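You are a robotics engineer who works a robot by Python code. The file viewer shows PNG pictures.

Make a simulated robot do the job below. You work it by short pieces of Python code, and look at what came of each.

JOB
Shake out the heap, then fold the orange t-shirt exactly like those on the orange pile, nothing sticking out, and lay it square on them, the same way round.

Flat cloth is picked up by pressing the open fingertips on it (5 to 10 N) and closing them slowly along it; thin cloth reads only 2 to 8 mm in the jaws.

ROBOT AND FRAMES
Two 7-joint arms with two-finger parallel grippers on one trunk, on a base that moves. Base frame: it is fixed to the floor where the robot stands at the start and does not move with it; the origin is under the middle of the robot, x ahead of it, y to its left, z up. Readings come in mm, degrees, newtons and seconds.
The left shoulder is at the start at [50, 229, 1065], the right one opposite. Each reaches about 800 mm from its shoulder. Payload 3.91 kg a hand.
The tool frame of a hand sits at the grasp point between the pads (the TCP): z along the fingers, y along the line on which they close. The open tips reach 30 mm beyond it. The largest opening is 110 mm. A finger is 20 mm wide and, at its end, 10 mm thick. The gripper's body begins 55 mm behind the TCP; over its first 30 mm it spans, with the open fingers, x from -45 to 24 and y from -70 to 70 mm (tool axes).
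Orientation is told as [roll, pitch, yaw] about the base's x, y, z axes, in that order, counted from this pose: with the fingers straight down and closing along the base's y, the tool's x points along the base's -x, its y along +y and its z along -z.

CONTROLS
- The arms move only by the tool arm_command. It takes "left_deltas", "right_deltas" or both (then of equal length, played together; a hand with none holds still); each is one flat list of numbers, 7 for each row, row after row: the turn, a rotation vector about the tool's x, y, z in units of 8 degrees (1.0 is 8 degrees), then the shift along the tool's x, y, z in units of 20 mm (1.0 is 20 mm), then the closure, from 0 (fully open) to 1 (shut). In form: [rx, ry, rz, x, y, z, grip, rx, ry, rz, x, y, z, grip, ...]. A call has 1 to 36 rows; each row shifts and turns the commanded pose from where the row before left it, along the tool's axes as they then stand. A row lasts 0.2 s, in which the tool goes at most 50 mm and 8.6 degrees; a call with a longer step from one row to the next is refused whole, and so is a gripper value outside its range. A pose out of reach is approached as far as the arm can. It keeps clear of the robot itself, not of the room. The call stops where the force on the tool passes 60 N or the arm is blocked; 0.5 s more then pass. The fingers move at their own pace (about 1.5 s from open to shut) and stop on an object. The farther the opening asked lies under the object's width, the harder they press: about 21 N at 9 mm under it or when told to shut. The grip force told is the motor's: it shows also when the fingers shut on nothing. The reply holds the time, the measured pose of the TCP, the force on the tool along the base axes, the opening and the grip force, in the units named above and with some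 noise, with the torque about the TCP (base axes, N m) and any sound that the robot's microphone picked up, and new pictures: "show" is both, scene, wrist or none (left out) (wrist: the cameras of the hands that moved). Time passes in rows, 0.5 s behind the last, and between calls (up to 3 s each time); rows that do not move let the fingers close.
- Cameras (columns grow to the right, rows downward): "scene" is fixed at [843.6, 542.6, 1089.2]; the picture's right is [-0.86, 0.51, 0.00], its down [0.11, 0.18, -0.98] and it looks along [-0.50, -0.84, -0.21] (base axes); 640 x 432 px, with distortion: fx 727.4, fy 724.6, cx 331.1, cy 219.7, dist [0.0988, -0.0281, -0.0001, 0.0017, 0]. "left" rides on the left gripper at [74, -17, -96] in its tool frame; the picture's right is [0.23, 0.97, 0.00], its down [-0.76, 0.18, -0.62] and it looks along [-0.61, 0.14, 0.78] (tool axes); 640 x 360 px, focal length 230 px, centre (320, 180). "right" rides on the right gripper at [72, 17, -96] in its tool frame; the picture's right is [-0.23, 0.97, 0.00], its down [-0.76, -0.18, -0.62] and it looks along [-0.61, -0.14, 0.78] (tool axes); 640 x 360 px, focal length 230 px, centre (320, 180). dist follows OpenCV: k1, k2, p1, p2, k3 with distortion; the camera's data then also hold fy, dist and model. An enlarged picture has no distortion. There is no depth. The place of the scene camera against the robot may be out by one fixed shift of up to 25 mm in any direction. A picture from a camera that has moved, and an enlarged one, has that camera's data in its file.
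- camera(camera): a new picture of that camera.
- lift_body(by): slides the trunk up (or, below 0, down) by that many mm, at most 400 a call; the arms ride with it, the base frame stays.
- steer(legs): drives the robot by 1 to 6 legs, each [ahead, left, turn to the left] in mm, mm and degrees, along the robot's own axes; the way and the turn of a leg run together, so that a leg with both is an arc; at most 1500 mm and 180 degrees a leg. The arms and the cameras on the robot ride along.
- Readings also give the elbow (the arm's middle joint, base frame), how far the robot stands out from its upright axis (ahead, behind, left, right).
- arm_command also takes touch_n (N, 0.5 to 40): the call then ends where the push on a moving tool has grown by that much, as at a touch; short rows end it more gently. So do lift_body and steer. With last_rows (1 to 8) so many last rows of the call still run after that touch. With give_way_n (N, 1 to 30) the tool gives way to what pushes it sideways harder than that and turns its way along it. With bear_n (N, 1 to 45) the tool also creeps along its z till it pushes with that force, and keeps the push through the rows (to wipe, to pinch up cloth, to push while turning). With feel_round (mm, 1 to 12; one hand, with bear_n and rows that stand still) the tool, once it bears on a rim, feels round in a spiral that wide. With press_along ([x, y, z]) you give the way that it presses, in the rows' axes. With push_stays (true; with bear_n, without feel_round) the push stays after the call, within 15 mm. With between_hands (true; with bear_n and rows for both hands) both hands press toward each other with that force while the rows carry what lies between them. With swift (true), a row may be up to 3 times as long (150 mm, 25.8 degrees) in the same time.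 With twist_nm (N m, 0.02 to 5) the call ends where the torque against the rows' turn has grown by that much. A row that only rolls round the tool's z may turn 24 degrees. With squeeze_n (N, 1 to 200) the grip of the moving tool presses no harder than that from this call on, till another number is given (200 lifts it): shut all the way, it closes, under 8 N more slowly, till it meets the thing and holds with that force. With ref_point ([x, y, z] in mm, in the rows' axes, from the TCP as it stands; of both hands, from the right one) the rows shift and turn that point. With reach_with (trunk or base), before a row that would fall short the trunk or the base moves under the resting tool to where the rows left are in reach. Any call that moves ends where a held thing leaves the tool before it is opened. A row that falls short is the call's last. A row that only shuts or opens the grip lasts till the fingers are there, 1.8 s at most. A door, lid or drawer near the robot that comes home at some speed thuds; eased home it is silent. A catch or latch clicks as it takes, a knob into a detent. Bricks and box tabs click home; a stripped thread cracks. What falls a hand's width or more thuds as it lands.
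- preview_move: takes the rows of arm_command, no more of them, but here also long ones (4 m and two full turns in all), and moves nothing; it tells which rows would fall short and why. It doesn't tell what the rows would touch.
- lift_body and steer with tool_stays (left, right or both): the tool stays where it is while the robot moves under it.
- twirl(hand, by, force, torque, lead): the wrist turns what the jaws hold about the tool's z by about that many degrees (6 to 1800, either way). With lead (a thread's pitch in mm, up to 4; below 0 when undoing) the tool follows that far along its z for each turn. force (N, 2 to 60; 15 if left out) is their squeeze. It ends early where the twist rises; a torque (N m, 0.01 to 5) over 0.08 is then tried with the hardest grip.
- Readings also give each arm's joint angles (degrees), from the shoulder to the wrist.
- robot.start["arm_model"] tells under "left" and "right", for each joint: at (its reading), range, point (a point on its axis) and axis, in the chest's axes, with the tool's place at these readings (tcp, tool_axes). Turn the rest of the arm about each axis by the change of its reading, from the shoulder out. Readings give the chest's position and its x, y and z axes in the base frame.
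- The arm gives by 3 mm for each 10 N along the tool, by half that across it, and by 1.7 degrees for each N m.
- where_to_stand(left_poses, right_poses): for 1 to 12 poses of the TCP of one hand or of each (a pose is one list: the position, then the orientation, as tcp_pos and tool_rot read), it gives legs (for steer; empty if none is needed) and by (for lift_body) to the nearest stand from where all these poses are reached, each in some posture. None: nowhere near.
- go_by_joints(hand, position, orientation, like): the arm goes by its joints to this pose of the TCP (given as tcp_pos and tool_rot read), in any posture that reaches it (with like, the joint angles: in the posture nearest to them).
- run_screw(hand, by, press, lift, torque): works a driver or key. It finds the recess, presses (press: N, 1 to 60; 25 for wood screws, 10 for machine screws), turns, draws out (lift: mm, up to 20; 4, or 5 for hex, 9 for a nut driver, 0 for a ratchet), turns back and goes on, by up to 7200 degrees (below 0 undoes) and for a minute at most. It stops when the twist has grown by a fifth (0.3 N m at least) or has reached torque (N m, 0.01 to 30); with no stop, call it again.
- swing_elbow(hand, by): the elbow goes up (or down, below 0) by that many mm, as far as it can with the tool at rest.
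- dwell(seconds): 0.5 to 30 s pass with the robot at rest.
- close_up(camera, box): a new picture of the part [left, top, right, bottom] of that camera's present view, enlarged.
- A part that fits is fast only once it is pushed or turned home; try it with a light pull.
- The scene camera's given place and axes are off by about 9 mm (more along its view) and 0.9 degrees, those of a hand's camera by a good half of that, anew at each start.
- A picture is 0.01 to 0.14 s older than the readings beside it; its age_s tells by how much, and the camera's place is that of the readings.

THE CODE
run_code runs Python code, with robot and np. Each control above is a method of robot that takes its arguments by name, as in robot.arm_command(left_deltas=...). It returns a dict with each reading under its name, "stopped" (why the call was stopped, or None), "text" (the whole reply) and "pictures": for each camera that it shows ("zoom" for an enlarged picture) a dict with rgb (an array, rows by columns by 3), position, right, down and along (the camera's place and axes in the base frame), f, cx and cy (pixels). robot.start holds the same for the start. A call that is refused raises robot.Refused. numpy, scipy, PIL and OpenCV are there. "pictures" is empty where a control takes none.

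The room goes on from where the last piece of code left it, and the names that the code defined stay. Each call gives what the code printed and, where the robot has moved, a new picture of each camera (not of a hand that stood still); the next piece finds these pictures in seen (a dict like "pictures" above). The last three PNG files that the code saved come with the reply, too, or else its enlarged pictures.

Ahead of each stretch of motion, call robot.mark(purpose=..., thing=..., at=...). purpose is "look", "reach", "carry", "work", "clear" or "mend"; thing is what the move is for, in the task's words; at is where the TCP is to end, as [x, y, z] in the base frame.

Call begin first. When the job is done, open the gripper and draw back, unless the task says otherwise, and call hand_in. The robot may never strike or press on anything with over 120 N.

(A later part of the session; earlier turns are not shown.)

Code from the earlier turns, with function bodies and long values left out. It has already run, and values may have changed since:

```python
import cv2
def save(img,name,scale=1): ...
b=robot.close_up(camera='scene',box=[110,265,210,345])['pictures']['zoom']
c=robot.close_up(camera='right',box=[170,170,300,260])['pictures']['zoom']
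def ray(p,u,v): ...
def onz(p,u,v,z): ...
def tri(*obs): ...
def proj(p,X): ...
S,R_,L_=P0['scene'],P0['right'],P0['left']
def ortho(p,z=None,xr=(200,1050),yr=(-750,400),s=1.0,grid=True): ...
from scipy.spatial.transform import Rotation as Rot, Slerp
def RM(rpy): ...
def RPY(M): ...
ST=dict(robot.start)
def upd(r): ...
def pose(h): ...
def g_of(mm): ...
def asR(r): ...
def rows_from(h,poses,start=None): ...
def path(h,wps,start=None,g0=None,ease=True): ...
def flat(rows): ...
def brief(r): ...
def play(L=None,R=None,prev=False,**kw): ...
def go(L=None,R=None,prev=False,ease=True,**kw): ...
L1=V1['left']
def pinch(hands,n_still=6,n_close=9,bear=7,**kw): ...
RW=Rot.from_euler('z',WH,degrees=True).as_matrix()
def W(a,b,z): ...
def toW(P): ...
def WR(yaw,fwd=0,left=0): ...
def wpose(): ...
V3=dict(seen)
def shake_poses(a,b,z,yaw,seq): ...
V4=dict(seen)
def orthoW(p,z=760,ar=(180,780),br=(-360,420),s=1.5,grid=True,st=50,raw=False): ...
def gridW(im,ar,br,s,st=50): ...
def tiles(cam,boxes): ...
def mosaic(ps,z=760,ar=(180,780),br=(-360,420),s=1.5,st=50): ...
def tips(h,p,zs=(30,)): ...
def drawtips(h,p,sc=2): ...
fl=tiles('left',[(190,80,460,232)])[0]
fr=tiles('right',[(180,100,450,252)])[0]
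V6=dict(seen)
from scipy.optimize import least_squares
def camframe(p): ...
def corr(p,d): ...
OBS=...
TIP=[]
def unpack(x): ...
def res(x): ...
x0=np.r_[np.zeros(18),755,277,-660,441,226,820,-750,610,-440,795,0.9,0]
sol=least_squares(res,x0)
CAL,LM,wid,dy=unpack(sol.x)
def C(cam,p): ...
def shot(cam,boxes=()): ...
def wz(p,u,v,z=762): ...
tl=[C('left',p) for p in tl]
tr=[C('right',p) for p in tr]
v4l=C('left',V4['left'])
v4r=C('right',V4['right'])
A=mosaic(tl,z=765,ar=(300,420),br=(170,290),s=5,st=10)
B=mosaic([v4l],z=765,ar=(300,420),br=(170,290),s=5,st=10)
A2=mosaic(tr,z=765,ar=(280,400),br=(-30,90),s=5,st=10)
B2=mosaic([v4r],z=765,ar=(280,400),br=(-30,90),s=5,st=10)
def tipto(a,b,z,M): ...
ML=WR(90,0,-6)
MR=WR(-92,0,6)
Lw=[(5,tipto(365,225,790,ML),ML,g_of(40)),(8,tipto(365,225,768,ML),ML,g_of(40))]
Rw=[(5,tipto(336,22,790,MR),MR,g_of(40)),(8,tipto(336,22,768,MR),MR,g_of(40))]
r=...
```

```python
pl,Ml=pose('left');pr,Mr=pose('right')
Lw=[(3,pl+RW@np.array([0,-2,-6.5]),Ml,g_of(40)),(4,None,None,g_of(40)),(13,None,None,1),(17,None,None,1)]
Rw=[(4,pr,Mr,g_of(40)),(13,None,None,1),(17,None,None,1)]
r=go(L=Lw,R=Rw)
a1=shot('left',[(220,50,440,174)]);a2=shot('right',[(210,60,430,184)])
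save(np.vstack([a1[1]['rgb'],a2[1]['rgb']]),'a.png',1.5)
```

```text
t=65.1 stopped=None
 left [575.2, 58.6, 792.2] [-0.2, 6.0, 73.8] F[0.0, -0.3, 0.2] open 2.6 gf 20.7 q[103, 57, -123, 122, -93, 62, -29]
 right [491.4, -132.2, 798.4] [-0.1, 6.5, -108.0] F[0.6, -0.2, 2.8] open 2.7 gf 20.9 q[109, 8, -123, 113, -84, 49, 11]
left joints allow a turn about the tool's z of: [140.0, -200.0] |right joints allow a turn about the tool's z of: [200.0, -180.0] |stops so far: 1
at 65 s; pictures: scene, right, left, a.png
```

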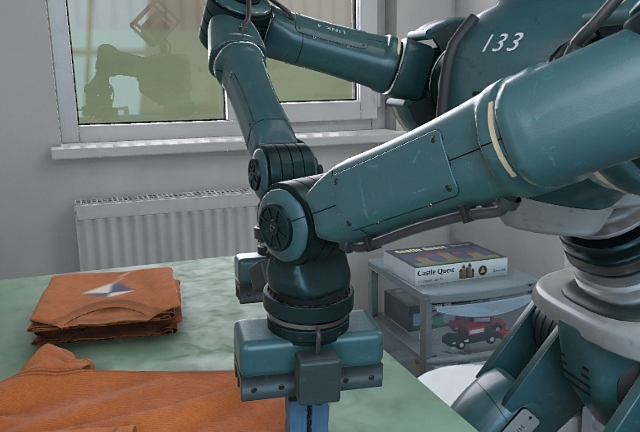

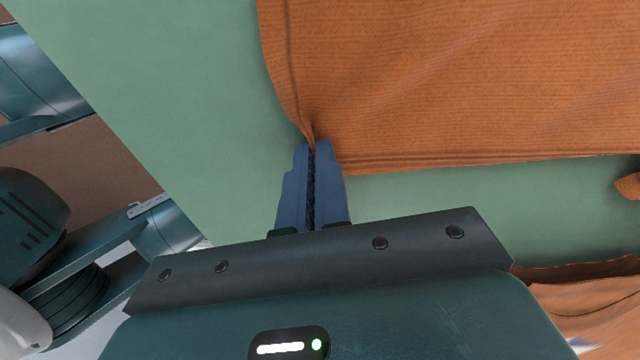

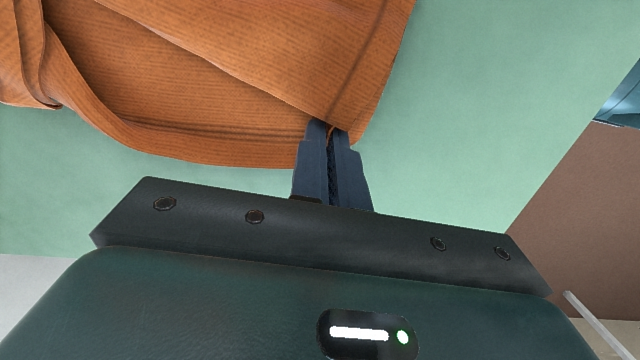

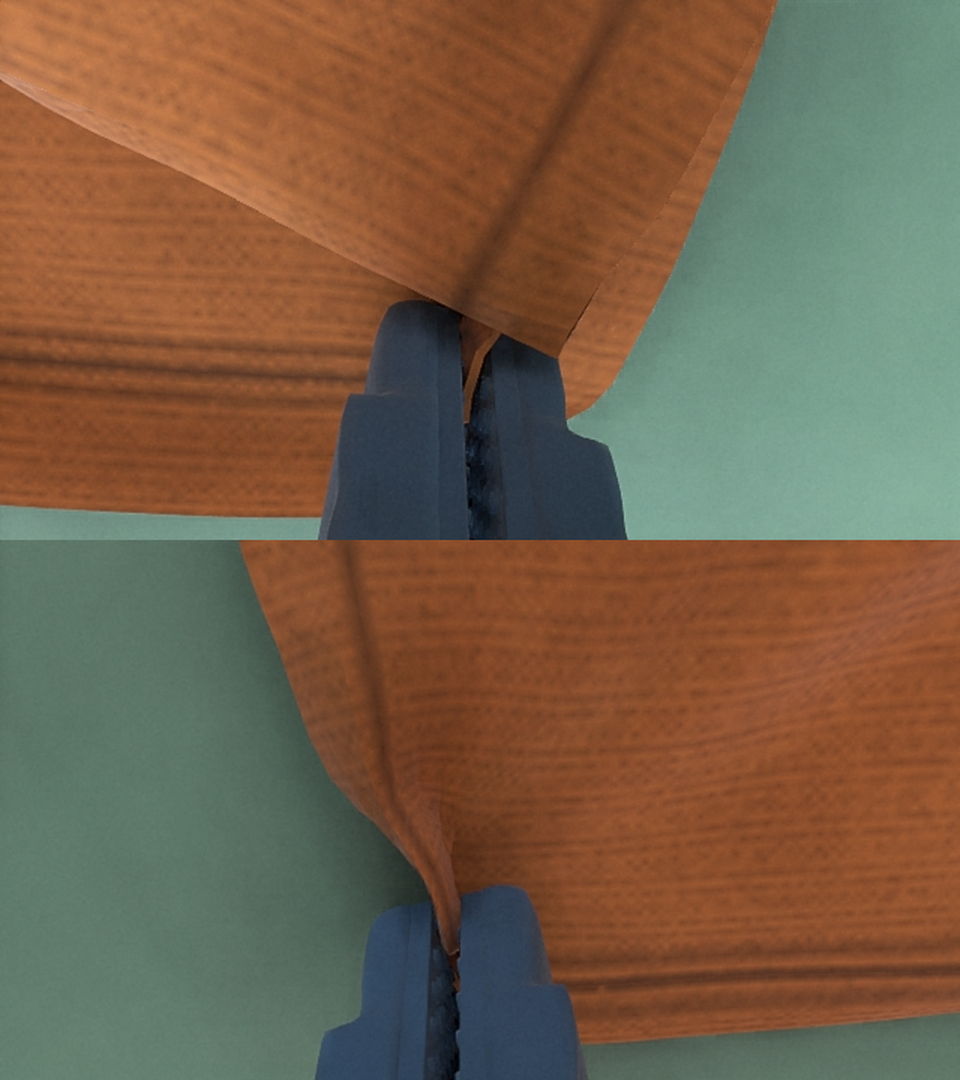

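```python
Lw=[(3,W(367,230,825),WR(88,0,-6),1),(11,W(475,225,1020),WR(70,0,-5),1)]
Rw=[(3,W(337,16,830),WR(-93,0,6),1),(11,W(385,-10,1027),WR(-110,0,5),1)]
r=go(L=Lw,R=Rw,prev=True)
if 'every row is in reach' in r:
    robot.mark(purpose='work',thing='orange t-shirt: lift by the hem and shake out',at=W(475,225,1020).tolist())
    r=go(L=Lw,R=Rw); wpose()
```

```text
left_deltas 11 max step 38.7 2.3
right_deltas 11 max step 35.2 2.1
every row is in reach
t=67.8 stopped=None
 left [681.3, 26.7, 1019.6] [-1.7, 4.8, 54.0] F[-0.3, -0.1, -0.5] open 2.6 gf 21.3 q[120, 44, -107, 91, -65, 91, -66]
 right [528.5, -172.8, 1026.6] [-1.6, 4.5, -125.8] F[0.4, 0.0, -0.5] open 2.7 gf 21.1 q[128, 20, -106, 102, -54, 77, 5]
left joints allow a turn about the tool's z of: [110.0, -250.0] |right joints allow a turn about the tool's z of: [200.0, -190.0] |stops so far: 1
left [ 475.8  224.6 1019.6] z-axis [-0.   -0.09 -1.  ] yaw 70.0
right [ 383.9   -9.3 1026.6] z-axis [ 0.    0.08 -1.  ] yaw -109.8
at 68 s; pictures: scene, right, left
```

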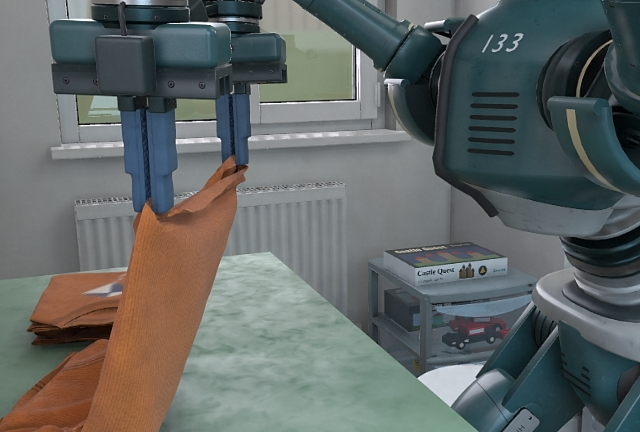

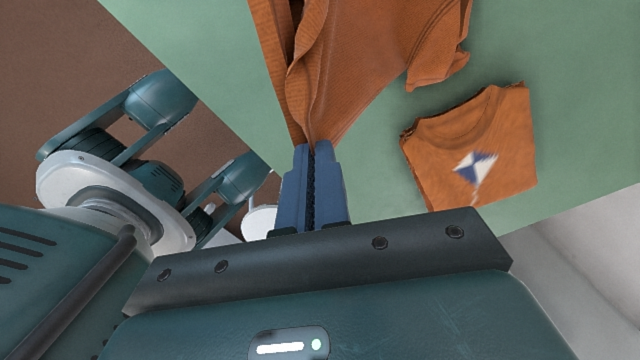

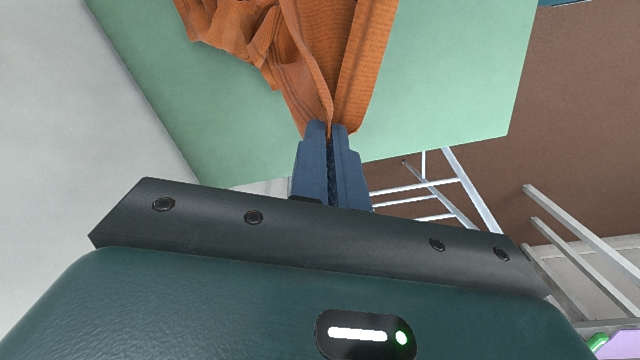

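```python
V7=dict(seen)
s1=shot('scene',[(90,130,290,265)]); a1=shot('left',[(200,0,460,146)]);a2=shot('right',[(190,0,450,146)])
save(s1[1]['rgb'],'a.png',1.6); save(np.vstack([a1[1]['rgb'],a2[1]['rgb']]),'b.png',1.5)
zp2=shot('right',[(370,65,570,225)])[1]
save(mosaic([zp2],z=792,ar=(410,660),br=(-370,-100),s=3.5,st=10),'c.png')
```

```text
at 69 s; pictures: a.png, b.png, c.png
```

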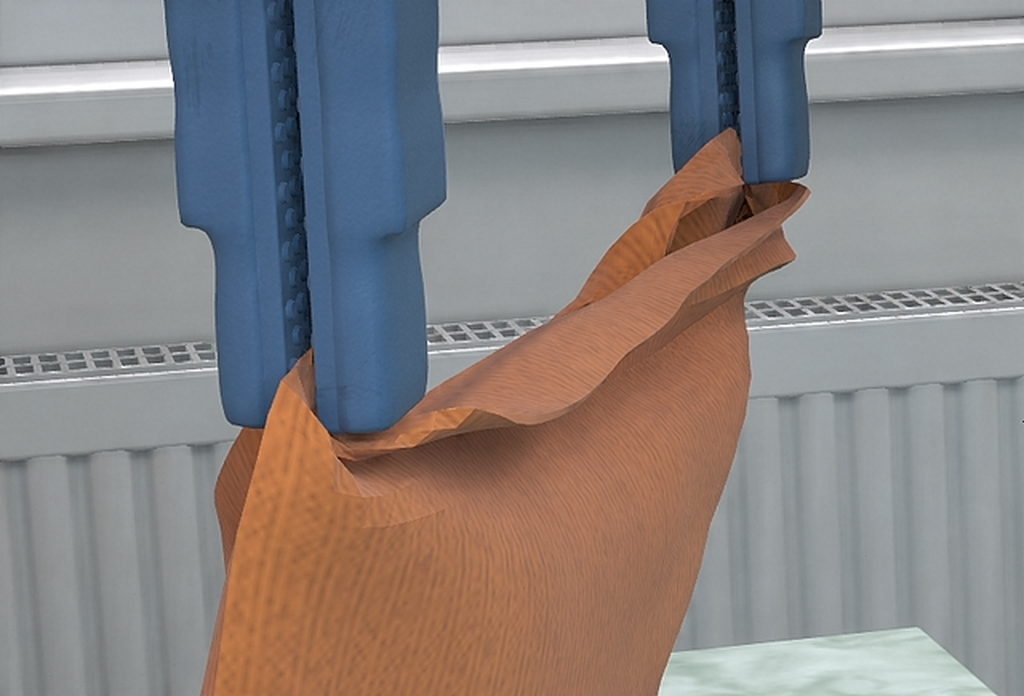

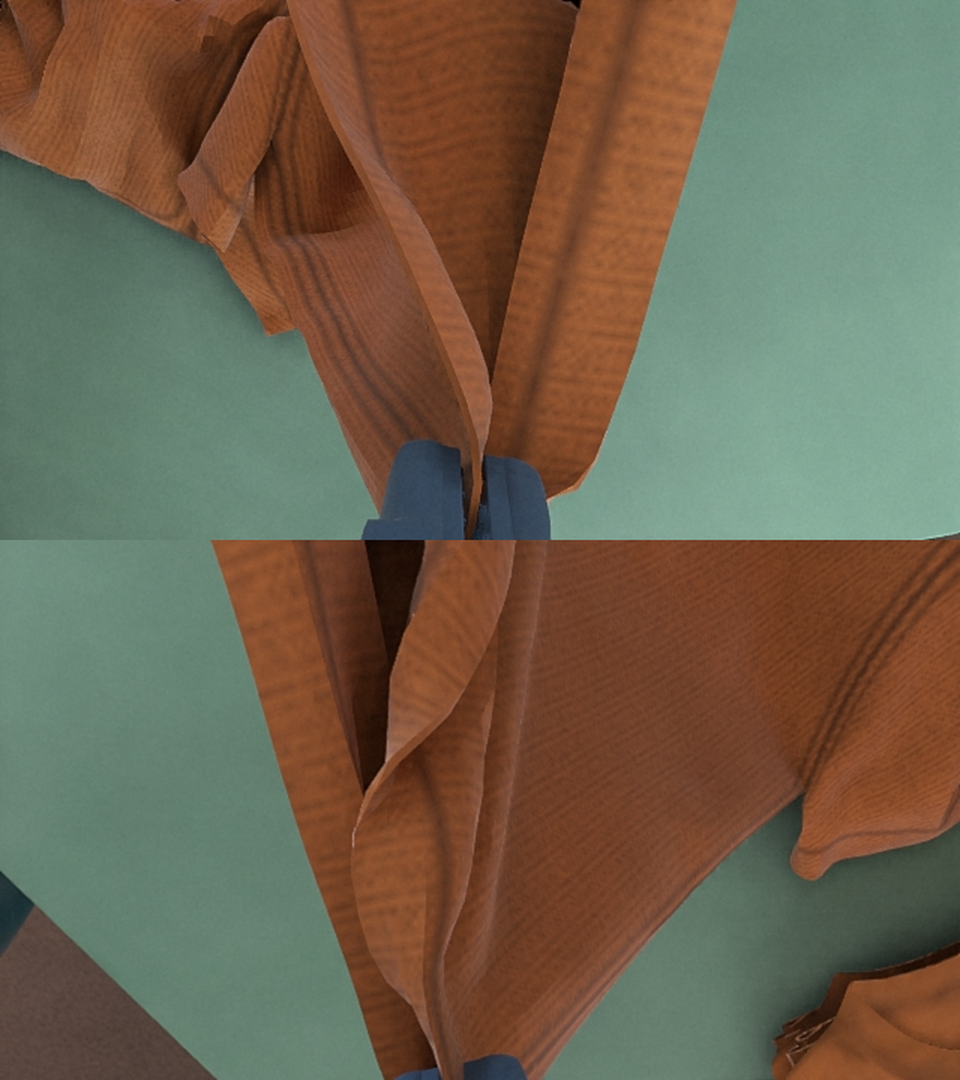

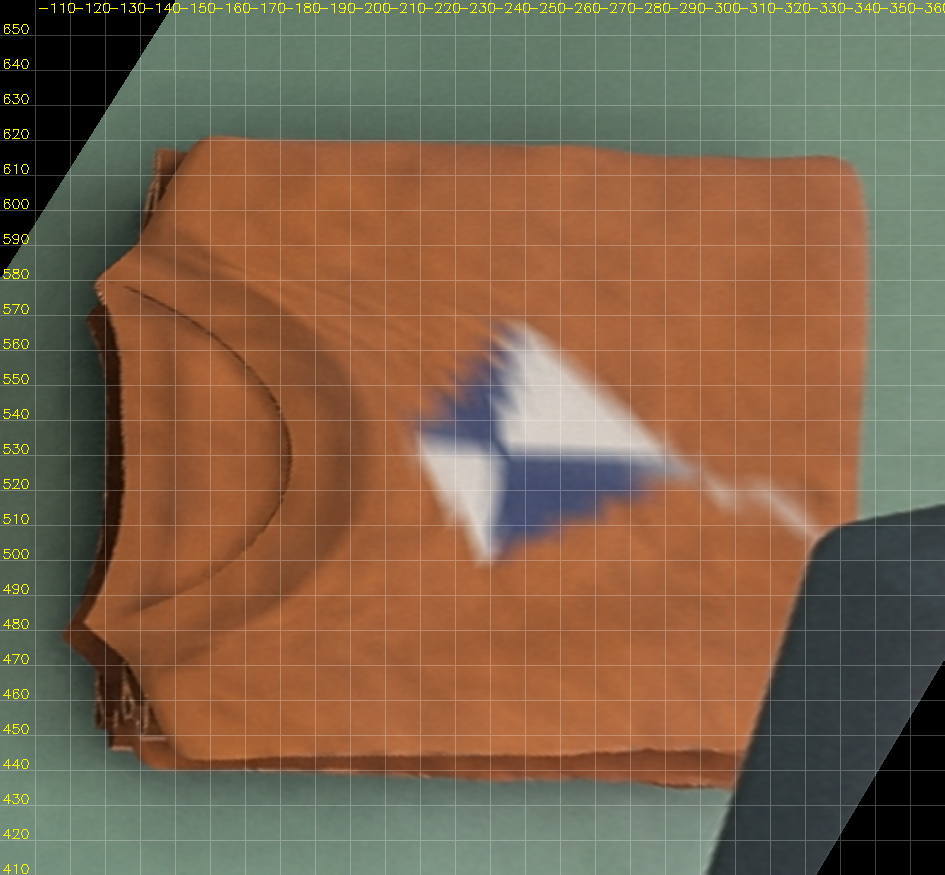

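```python
def pair(ca,cb,z,ang,d,Ll=(0,0),Rl=(0,0),tw=0):
    """tips of both hands about a centre; ang: heading of the line right->left in the work frame"""
    u=np.array([np.cos(np.radians(ang)),np.sin(np.radians(ang))])*d/2
    ML=WR(ang+tw,*Ll);MR=WR(ang-180+tw,*Rl)
    return (tipto(ca+u[0],cb+u[1],z,ML),ML),(tipto(ca-u[0],cb-u[1],z+7,MR),MR)
def seqs(items,dz=0,g=1):
    Lw=[];Rw=[]
    for t,(l,r_) in items:
        Lw.append((t,l[0]-[0,0,dz],l[1],g));Rw.append((t,r_[0]-[0,0,dz],r_[1],g))
    return Lw,Rw
for dz,tl_ in((0,38),(100,22)):
    it=[(8,pair(440,60,1235,35,258,(tl_*0.6,0),(0,0))),(14,pair(440,-95,1200,0,258,(tl_*0.87,-tl_*0.5),(0,0))),(24,pair(440,130,980,0,258,(5,0),(0,10))),(34,pair(440,335,775,0,258,(0,0),(0,25)))]
    Lw,Rw=seqs(it,dz); print('trunk +',dz); r=go(L=Lw,R=Rw,prev=True)
```

```text
trunk + 0
left_deltas 34 max step 50.9 6.3
right_deltas 34 max step 45.8 5.8
right hand would fall short: row 29, 31, 32, 33, 34 (row 29: the arm would meet the robot's body; short by 25.0 mm and 1.0 degrees; no clear posture reaches the last pose from here; it does with the base 71.0 mm ahead and 71.0 to the left; it does with the tool turned by [14.0, -4.0, 0.0] degrees about the base axes; with reach_with the robot looks for a place from which the rows are in reach)
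trunk + 100
left_deltas 34 max step 51.7 6.0
right_deltas 34 max step 39.4 5.8
right hand would fall short: row 31, 32, 33, 34 (row 31: joint 2 at its end (1 is at the shoulder); short by 18.0 mm and 1.0 degrees; no clear posture reaches the last pose from here; it does with the base 71.0 mm ahead and 71.0 to the left; it does with the tool turned by [14.0, -4.0, 0.0] degrees about the base axes; with reach_with the robot looks for a place from which the rows are in reach)
at 69 s; pictures: scene
```

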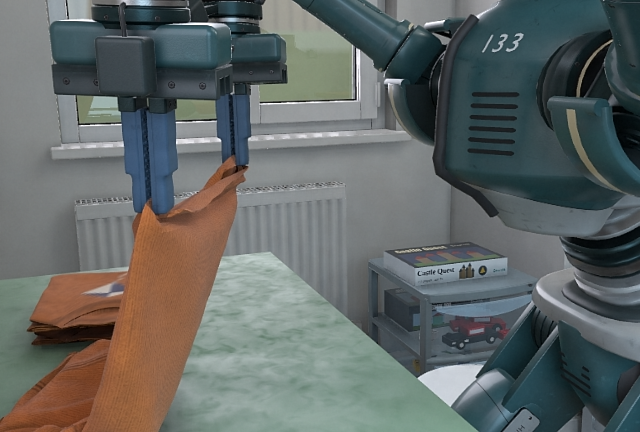

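```python
def virt(poses,turn=0,dz=0):
    Q=Rot.from_euler('z',-turn,degrees=True).as_matrix(); c0=np.r_[ST['robot x, y, heading'][:2],0]
    return [(c0+Q@(np.array(p)-c0)-[0,0,dz],Q@M,g) for p,M,g in poses]
def test(L=None,R=None,turn=0,dz=0):
    a={}
    if L is not None: a['left_deltas']=flat(rows_from('left',virt(L,turn,dz)))
    if R is not None: a['right_deltas']=flat(rows_from('right',virt(R,turn,dz)))
    t=robot.preview_move(**a)['text']
    return ' / '.join(l[:135] for l in t.split('\n'))
for turn,dz,ca,eb,tl_,tr in((0,0,440,330,38,38),(0,0,470,325,45,30),(0,100,470,325,30,30),(10,100,450,330,40,20),(10,100,450,330,40,28),(15,100,450,330,45,15),(15,150,450,330,40,15),(20,150,450,330,45,10)):
    it=[pair(ca,60,1235,35,258,(tl_*0.6,0),(0,0)),pair(ca,-90,1190,0,258,(tl_*0.87,-tl_*0.5),(0,0)),pair(ca,120,980,0,258,(15,0),(0,10)),pair(ca,230,870,0,258,(5,0),(0,tr*.7)),pair(ca,eb,775,0,258,(10 if turn else 0,0),(0,tr))]
    print((turn,dz,ca,eb,tl_,tr),test([(l[0],l[1],1) for l,_ in it],[(q[0],q[1],1) for _,q in it],turn,dz))
```

```text
(0, 0, 440, 330, 38, 38) every row is in reach
(0, 0, 470, 325, 45, 30) every row is in reach
(0, 100, 470, 325, 30, 30) right hand would fall short: row 5 (row 5: the arm would meet the robot's body; short by 15.0 mm and 1.0 degrees; the last pose is in r
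(10, 100, 450, 330, 40, 20) every row is in reach
(10, 100, 450, 330, 40, 28) every row is in reach
(15, 100, 450, 330, 45, 15) every row is in reach
(15, 150, 450, 330, 40, 15) left hand would fall short: row 5 (row 5: joint 7 at its end (1 is at the shoulder); short by 22.0 mm and 1.0 degrees; another posture 
(20, 150, 450, 330, 45, 10) left hand would fall short: row 5 (row 5: joint 7 at its end (1 is at the shoulder); short by 104.0 mm and 3.0 degrees; the last pose i
at 69 s; pictures: scene
```

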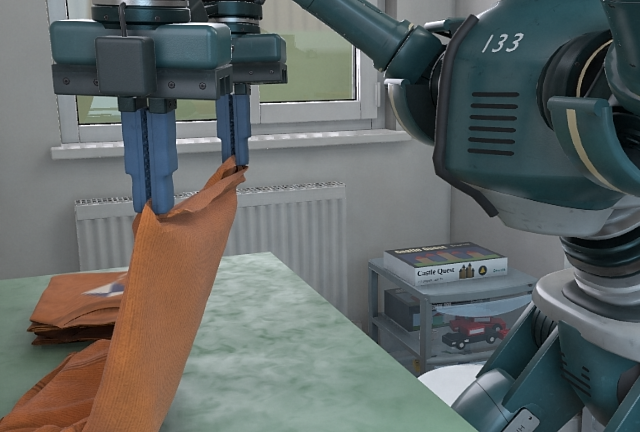

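```python
D=256
it=[(10,pair(445,95,1235,45,D,(22,0),(0,0)))]
Lw,Rw=seqs(it); r=go(L=Lw,R=Rw,prev=True)
if 'every row is in reach' in r:
    robot.mark(purpose='work',thing='orange t-shirt: shake out',at=Lw[-1][1].tolist())
    r=go(L=Lw,R=Rw); wpose()
    sh=[pair(445+da,95-da,1235+dz,45,D,(22+f,0),(f*0.3,0)) for da,dz,f in [(25,70,12),(25,70,12),(-20,-5,2),(-20,-5,2),(25,70,12),(25,70,12),(-20,-5,2),(-20,-5,2),(0,0,2),(0,0,0)]]
    Lp=[(l[0],l[1],1) for l,_ in sh];Rp=[(q[0],q[1],1) for _,q in sh]
    r2=play(Lp,Rp,prev=True)
```

```text
left_deltas 10 max step 37.2 3.4
right_deltas 10 max step 36.6 2.6
every row is in reach
t=71.3 stopped=None
 left [716.7, -24.2, 1262.8] [-15.7, -15.6, 31.0] F[-0.3, -0.5, -0.2] open 2.4 gf 20.5 q[136, 22, -97, 57, -72, 104, -101]
 right [505.1, -152.4, 1271.7] [-0.1, -0.3, -150.9] F[0.5, 0.1, -0.2] open 2.7 gf 20.6 q[148, 4, -101, 59, -35, 114, 17]
left joints allow a turn about the tool's z of: [70.0, -280.0] |right joints allow a turn about the tool's z of: [180.0, -190.0] |stops so far: 1
left [ 523.9  185.4 1262.8] z-axis [ 0.37  0.   -0.93] yaw 47.0
right [ 355.8    3.8 1271.7] z-axis [-0. -0. -1.] yaw -134.9
left_deltas 10 max step 94.4 12.0
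right_deltas 10 max step 97.6 3.9
right hand would fall short: row 1, 2, 5, 6 (row 1: joint 3, 6 at its end (1 is at the shoulder); short by 25.0 mm and 1.0 degrees; another posture of the arm reaches the last pose; with reach_with the robot looks for a place from which the rows are in reach)
at 72 s; pictures: scene, right, left
```

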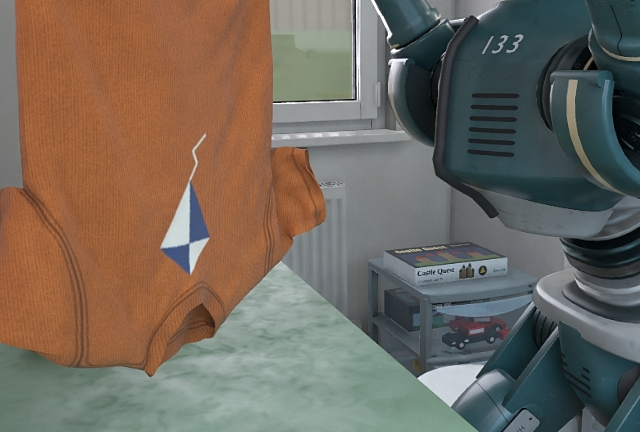

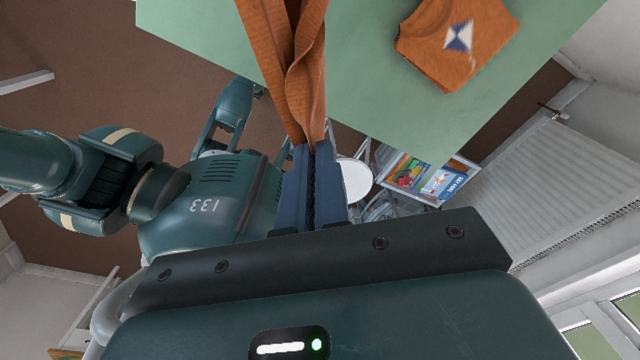

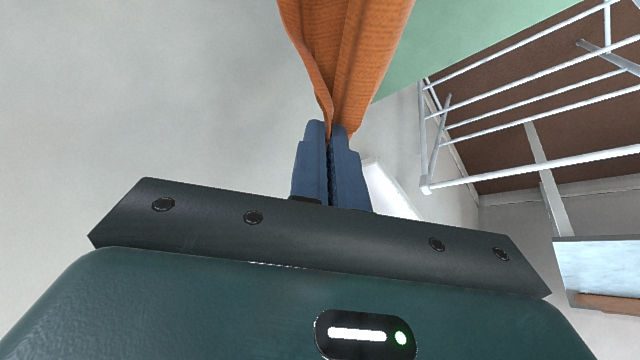

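```python
V8=dict(seen)
s1=shot('scene',[(130,110,400,292),(0,170,330,392)])
save(s1[1]['rgb'],'a.png',1.6)
# view square onto the hanging plane
pl,Ml=pose('left');pr,Mr=pose('right'); tlp=pl+30*Ml[:,2]; trp=pr+30*Mr[:,2]-[0,0,7]
def planeview(p,o,u,sr=(-300,300),zr=(760,1200),s=1.6):
    ss=np.arange(sr[1],sr[0],-1/s);zs=np.arange(zr[1],zr[0],-1/s)
    Z,SS=np.meshgrid(zs,ss,indexing='ij'); Pw=o[None,None]*[1,1,0]+SS[...,None]*u+Z[...,None]*np.array([0,0,1.])
    uv=proj(p,Pw).astype(np.float32); im=cv2.remap(np.ascontiguousarray(p['rgb']).astype(np.uint8),uv[...,0],uv[...,1],cv2.INTER_CUBIC)
    return gridW(im,zr,sr,s,50)
u=(tlp-trp)*[1,1,0];u/=np.linalg.norm(u)
save(planeview(s1[0],(tlp+trp)/2,u),'b.png')
```

```text
at 73 s; pictures: a.png, b.png
```

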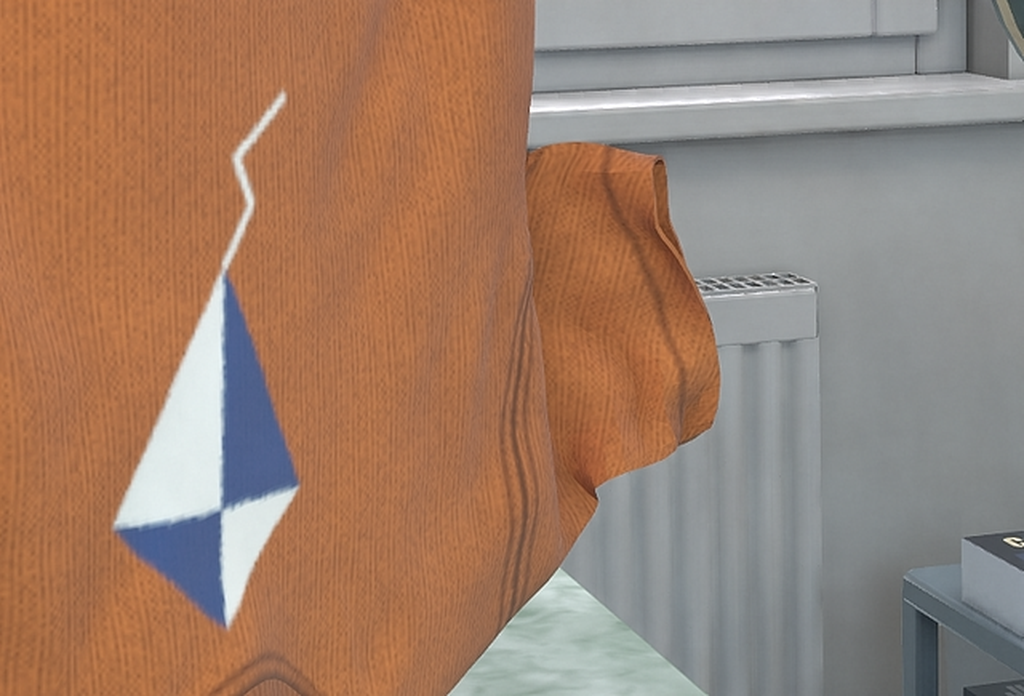

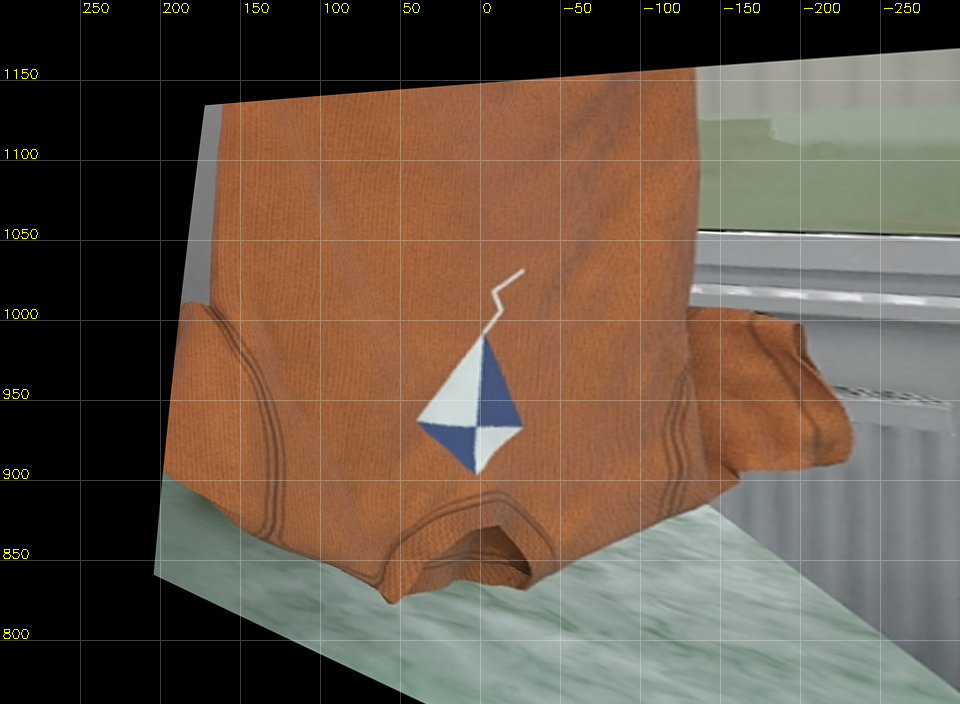

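```python
D=256;CA=455
it1=[(14,pair(CA,-112,1210,0,D,(38,-21),(0,0)))]
it2=[(4,pair(CA,-102,1164,0,D,(35,-19),(0,0))),(14,pair(CA,110,975,0,D,(14,-5),(3,12))),(23,pair(CA,295,805,0,D,(2,0),(10,30))),(27,pair(CA,333,772,0,D,(0,0),(11,34)))]
Lw,Rw=seqs(it1+[(t+9,p) for t,p in it2]); 
Lp=path('left',Lw);Rp=path('right',Rw); print(test(Lp,Rp))
Lw,Rw=seqs(it1); r=go(L=Lw,R=Rw,prev=True)
```

```text
Traceback (most recent call last):
  File "code39", line 6, in <module>
    Lp=path('left',Lw);Rp=path('right',Rw); print(test(Lp,Rp))
  File "code8", line 32, in path
    Te=np.r_[-1,T,n+1]; fp=PchipInterpolator(Te,np.array([Pp[0]]+Pp+[Pp[-1]]))
                           ~~~~~~~~~~~~~~~~~^^^^^^^^^^^^^^^^^^^^^^^^^^^^^^^^^^
ValueError: `x` must be strictly increasing sequence.
at 73 s; pictures: none, as the robot has not moved
```

```python
Lw,Rw=seqs([(7,it1[0][1])]+[(t+7,p) for t,p in it2]); 
Lp=path('left',Lw);Rp=path('right',Rw); t_=test(Lp,Rp); print(t_)
if t_=='every row is in reach':
    Lw,Rw=seqs(it1)
    robot.mark(purpose='work',thing='orange t-shirt: lay it flat, face down',at=it2[-1][1][0][0].tolist())
    r=go(L=Lw,R=Rw); wpose()
```

```text
right hand would fall short: row 27 (row 27: the arm would meet the robot's body; short by 25.0 mm and 2.0 degrees; another posture of
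at 73 s; pictures: scene
```

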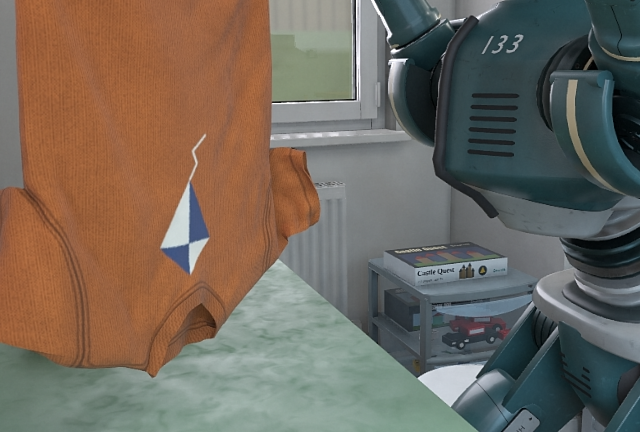

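```python
def lay(CA,f,l1,l2,eb=333):
    return [(4,pair(CA,-102,1164,0,D,(35,-19),(0,0))),(14,pair(CA,110,975,0,D,(14,-5),(0,l1))),(23,pair(CA,295,805,0,D,(2,0),(f,l2-4))),(27,pair(CA,eb,772,0,D,(0,0),(f,l2)))]
for args in((455,0,15,34),(455,0,20,38),(460,0,20,36),(465,0,18,36),(460,-5,20,38),(460,5,22,38)):
    Lw,Rw=seqs([(7,pair(args[0],-112,1210,0,D,(38,-21),(0,0)))]+[(t+7,p) for t,p in lay(*args)])
    print(args,test(path('left',Lw),path('right',Rw)))
```

```text
(455, 0, 15, 34) every row is in reach
(455, 0, 20, 38) every row is in reach
(460, 0, 20, 36) every row is in reach
(465, 0, 18, 36) every row is in reach
(460, -5, 20, 38) every row is in reach
(460, 5, 22, 38) right hand would fall short: row 29 (row 29: the arm would meet the robot's body; short by 20.0 mm and 1.0 degrees; another posture of
at 73 s; pictures: scene
```

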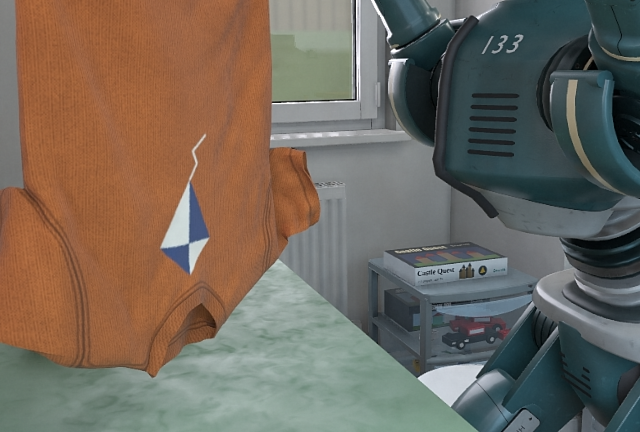

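```python
CA=455
Lw,Rw=seqs([(14,pair(CA,-112,1210,0,D,(38,-21),(0,0)))])
robot.mark(purpose='work',thing='orange t-shirt: lay it flat, face down',at=W(583,333,800).tolist())
r=go(L=Lw,R=Rw); wpose()
Lw,Rw=seqs(lay(CA,0,15,34)); r=go(L=Lw,R=Rw,prev=True)
```

```text
t=76.2 stopped=None
 left [677.1, -311.3, 1232.5] [-25.2, -36.8, -7.1] F[-0.1, 0.5, 0.3] open 2.6 gf 21.0 q[127, -5, -89, 48, -80, 73, -122]
 right [445.3, -254.9, 1246.7] [-0.3, 0.1, 164.1] F[0.7, -0.3, -0.3] open 2.7 gf 21.1 q[160, 25, -114, 86, -30, 106, 57]
left joints allow a turn about the tool's z of: [50.0, -300.0] |right joints allow a turn about the tool's z of: [120.0, -240.0] |stops so far: 1
left [ 565.  -101.5 1232.5] z-axis [ 0.6  -0.34 -0.72] yaw 8.9
right [ 326.6 -111.2 1246.7] z-axis [ 0.    0.01 -1.  ] yaw -179.9
left_deltas 27 max step 32.9 2.5
right_deltas 27 max step 33.2 1.7
every row is in reach
at 76 s; pictures: scene, right, left
```

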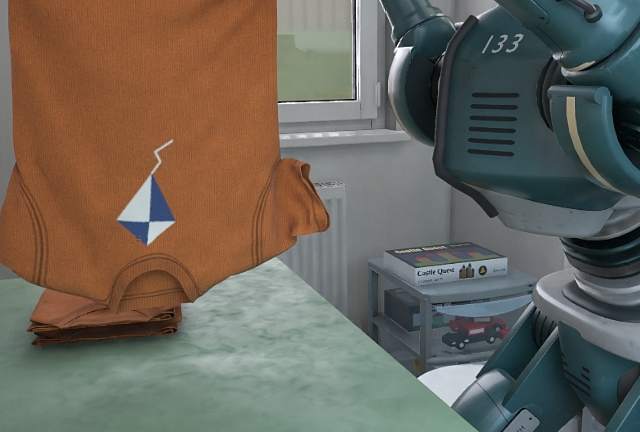

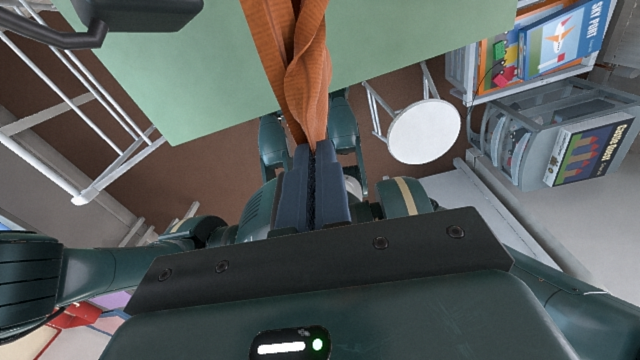

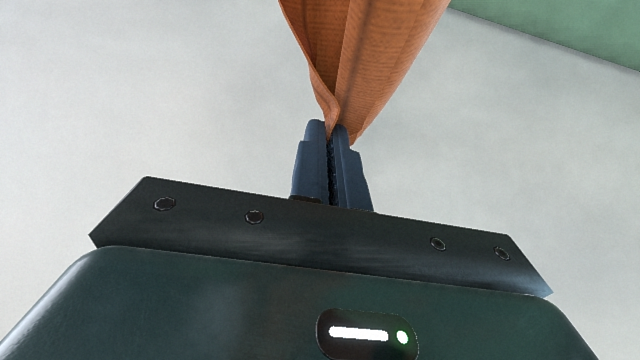

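```python
V9=dict(seen)
x,e=tri((C('left',L_),610,62),(C('right',V9['right']),82,197)); print(toW(x),e)
x,e=tri((C('left',V3['left']),483,160),(C('left',V8['left']),424,183)); print(toW(x),e)
x,e=tri((C('right',R_),586,274),(C('right',V9['right']),82,197),(C('left',L_),610,62)); print(toW(x),e)
```

```text
[120.97321896 620.0650049  856.6       ] [0.3, 0.3]
[655.31746494 737.81154108 773.2       ] [4.1, 4.1]
[ 261.16092967  247.99251765 1100.4       ] [75.5, 0.4, 75.7]
at 76 s; pictures: none, as the robot has not moved
```

```python
Lw,Rw=seqs(lay(CA,0,15,34)); r=go(L=Lw,R=Rw); wpose()
```

```text
t=84.3 stopped=None
 left [817.5, 101.9, 804.7] [0.3, -0.1, -15.9] F[-0.5, -0.3, 0.1] open 2.6 gf 20.7 q[92, 36, -110, 56, -78, 75, -162]
 right [566.1, 153.7, 802.4] [-33.8, 0.0, 163.7] F[0.4, -0.6, 0.1] open 2.7 gf 21.3 q[84, -24, -105, 68, -93, 42, 95]
left joints allow a turn about the tool's z of: [10.0, -340.0] |right joints allow a turn about the tool's z of: [80.0, -260.0] |stops so far: 1
left [586.  334.4 804.7] z-axis [ 0.    0.01 -1.  ] yaw 0.1
right [330.1 314.9 802.4] z-axis [ 0.    0.56 -0.83] yaw 179.7
at 84 s; pictures: scene, right, left
```

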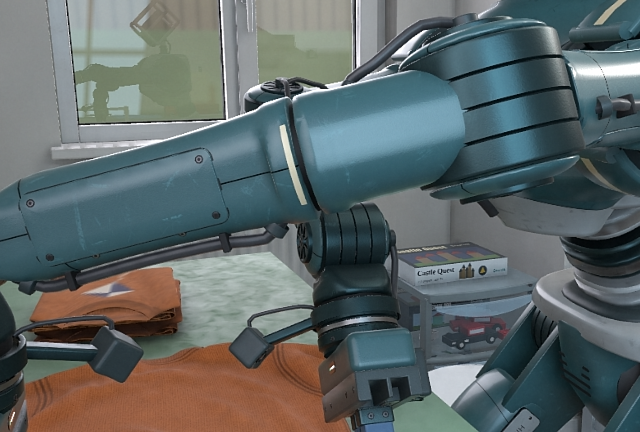

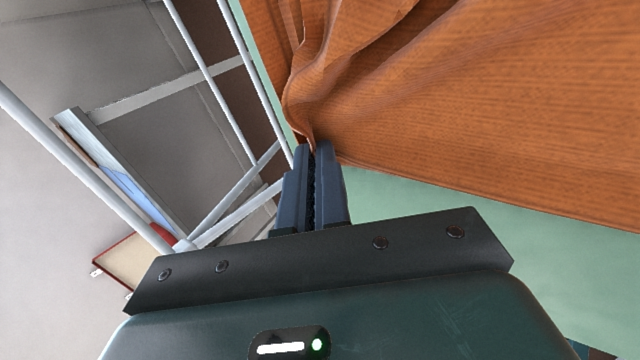

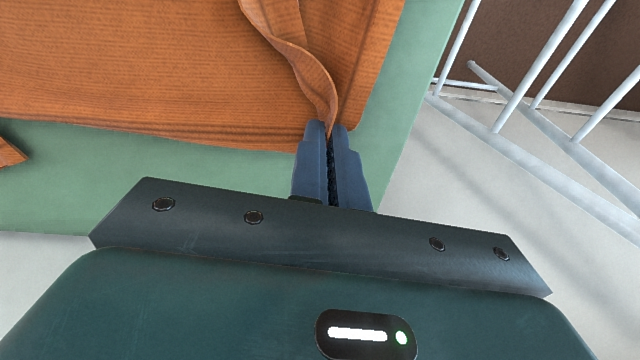

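```python
V10=dict(seen)
a1=shot('left',[(170,0,450,158)]);a2=shot('right',[(210,0,490,158)])
save(np.vstack([a1[1]['rgb'],a2[1]['rgb']]),'a.png',1.5)
save(np.hstack([mosaic(a1,z=765,ar=(200,720),br=(150,420),s=2),mosaic(a2,z=765,ar=(200,720),br=(150,420),s=2)]),'b.png')
```

```text
at 85 s; pictures: a.png, b.png
```

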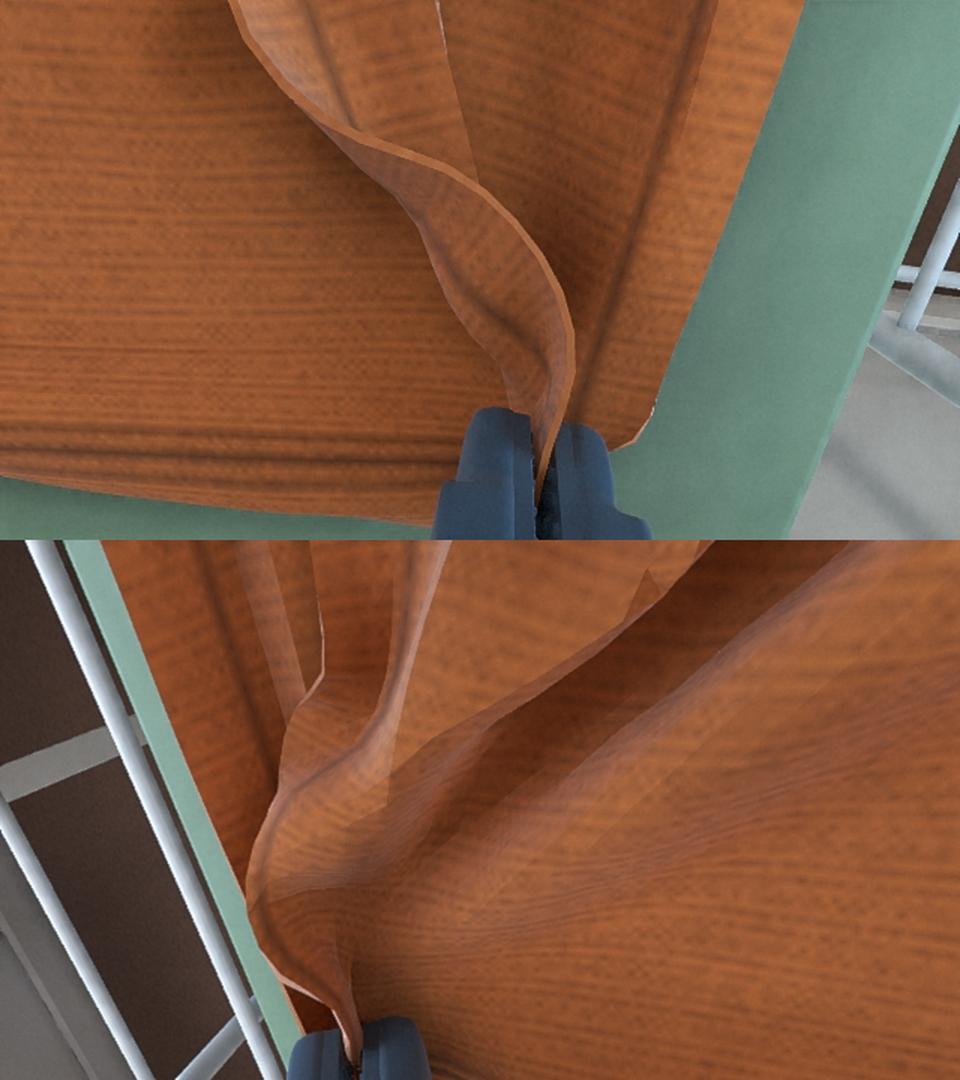

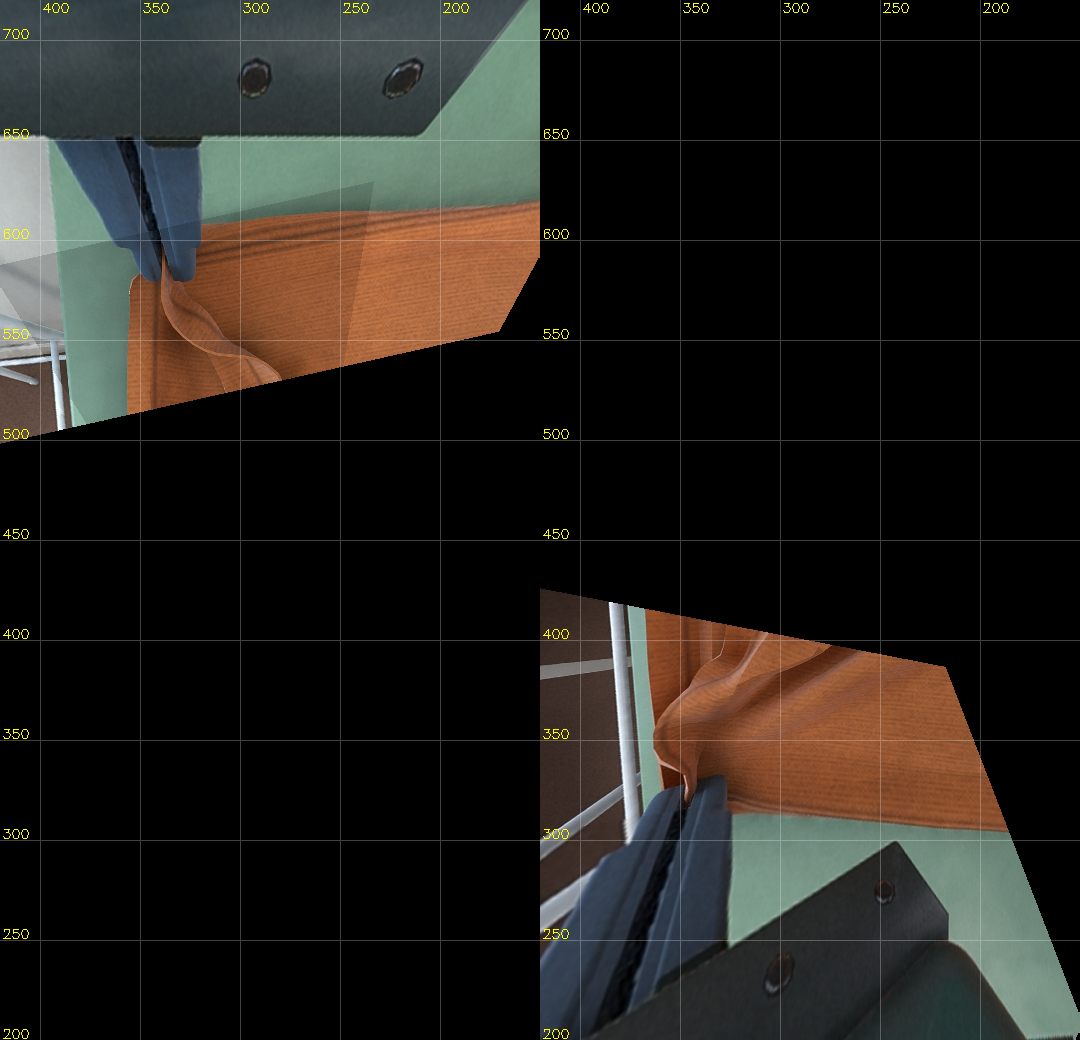

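```python
pl,Ml=pose('left');pr,Mr=pose('right')
Lw=[(6,pl+RW@np.array([22,0,-5]),WR(3),1)];Rw=[(6,pr+RW@np.array([-8,0,0]),Mr,1)]
r=go(L=Lw,R=Rw,prev=True)
if 'every row is in reach' in r:
    r=go(L=Lw,R=Rw,touch_n=3); wpose()
```

```text
left_deltas 6 max step 5.4 0.5
right_deltas 6 max step 1.9 0.0
every row is in reach
t=86.3 stopped=None
 left [838.3, 96.5, 799.0] [0.0, 0.3, -13.4] F[-1.8, 0.3, -0.1] open 2.6 gf 20.5 q[89, 30, -108, 45, -77, 76, -166]
 right [558.8, 155.6, 802.5] [-33.9, 0.0, 163.6] F[1.8, -0.6, -0.3] open 2.7 gf 21.1 q[85, -24, -106, 69, -94, 42, 97]
left joints allow a turn about the tool's z of: [0.0, -340.0] |right joints allow a turn about the tool's z of: [80.0, -270.0] |stops so far: 1
left [607.5 334.9 799. ] z-axis [-0.01 -0.   -1.  ] yaw 2.6
right [322.6 314.7 802.5] z-axis [ 0.    0.56 -0.83] yaw 179.6
at 86 s; pictures: scene, right, left
```

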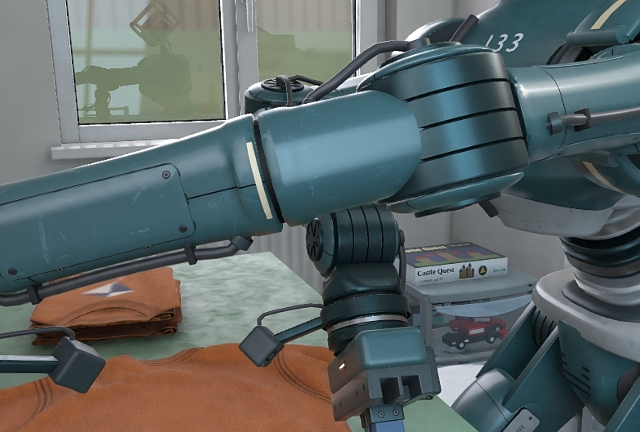

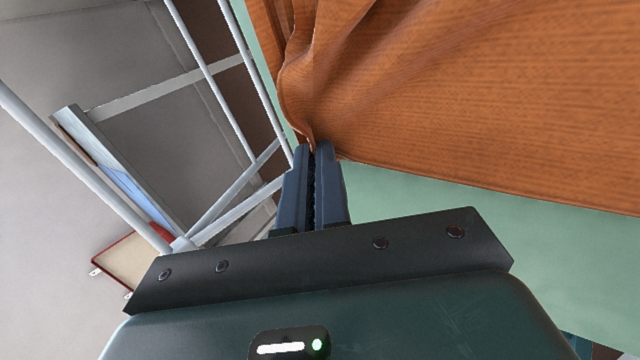

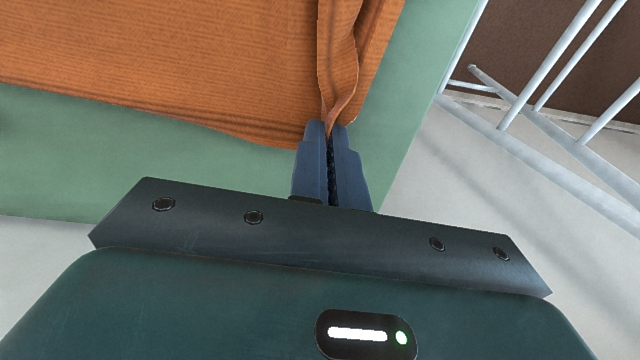

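```python
pl,Ml=pose('left');pr,Mr=pose('right')
Lw=[(4,pl+RW@np.array([-4,2,0]),WR(4),g_of(28)),(7,W(598,342,860),WR(10),g_of(45)),(19,W(465,255,1010),WR(90,0,-10),0)]
Rw=[(4,pr+RW@np.array([0,2,3]),Mr,g_of(28)),(7,W(326,305,865),WR(-178,0,34),g_of(45)),(19,W(440,15,1010),WR(-92,0,10),0)]
r=go(L=Lw,R=Rw,prev=True)
if 'every row is in reach' in r:
    robot.mark(purpose='clear',thing='orange t-shirt',at=W(465,255,1010).tolist())
    r=go(L=Lw,R=Rw)
    a1=shot('left',[(120,0,400,158),(280,0,560,158)]);a2=shot('right',[(80,0,360,158),(260,0,540,158)])
    save(mosaic(a1,z=762,br=(-160,420),s=1.6),'a.png');save(mosaic(a2,z=762,br=(-160,420),s=1.6),'b.png')
```

```text
left_deltas 19 max step 25.9 6.7
right_deltas 19 max step 40.2 7.4
every row is in reach
t=90.7 stopped=None
 left [679.3, 58.5, 1010.1] [-0.1, 9.9, 74.0] F[-0.1, 0.1, 0.1] open 110.0 gf 0.0 q[122, 51, -110, 94, -63, 88, -51]
 right [588.2, -163.7, 1010.6] [-0.3, 10.1, -107.9] F[0.0, -0.1, -0.2] open 109.8 gf 0.0 q[103, 17, -82, 90, -75, 92, -12]
left joints allow a turn about the tool's z of: [120.0, -230.0] |right joints allow a turn about the tool's z of: [220.0, -160.0] |stops so far: 1
at 91 s; pictures: scene, right, left, a.png, b.png
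```

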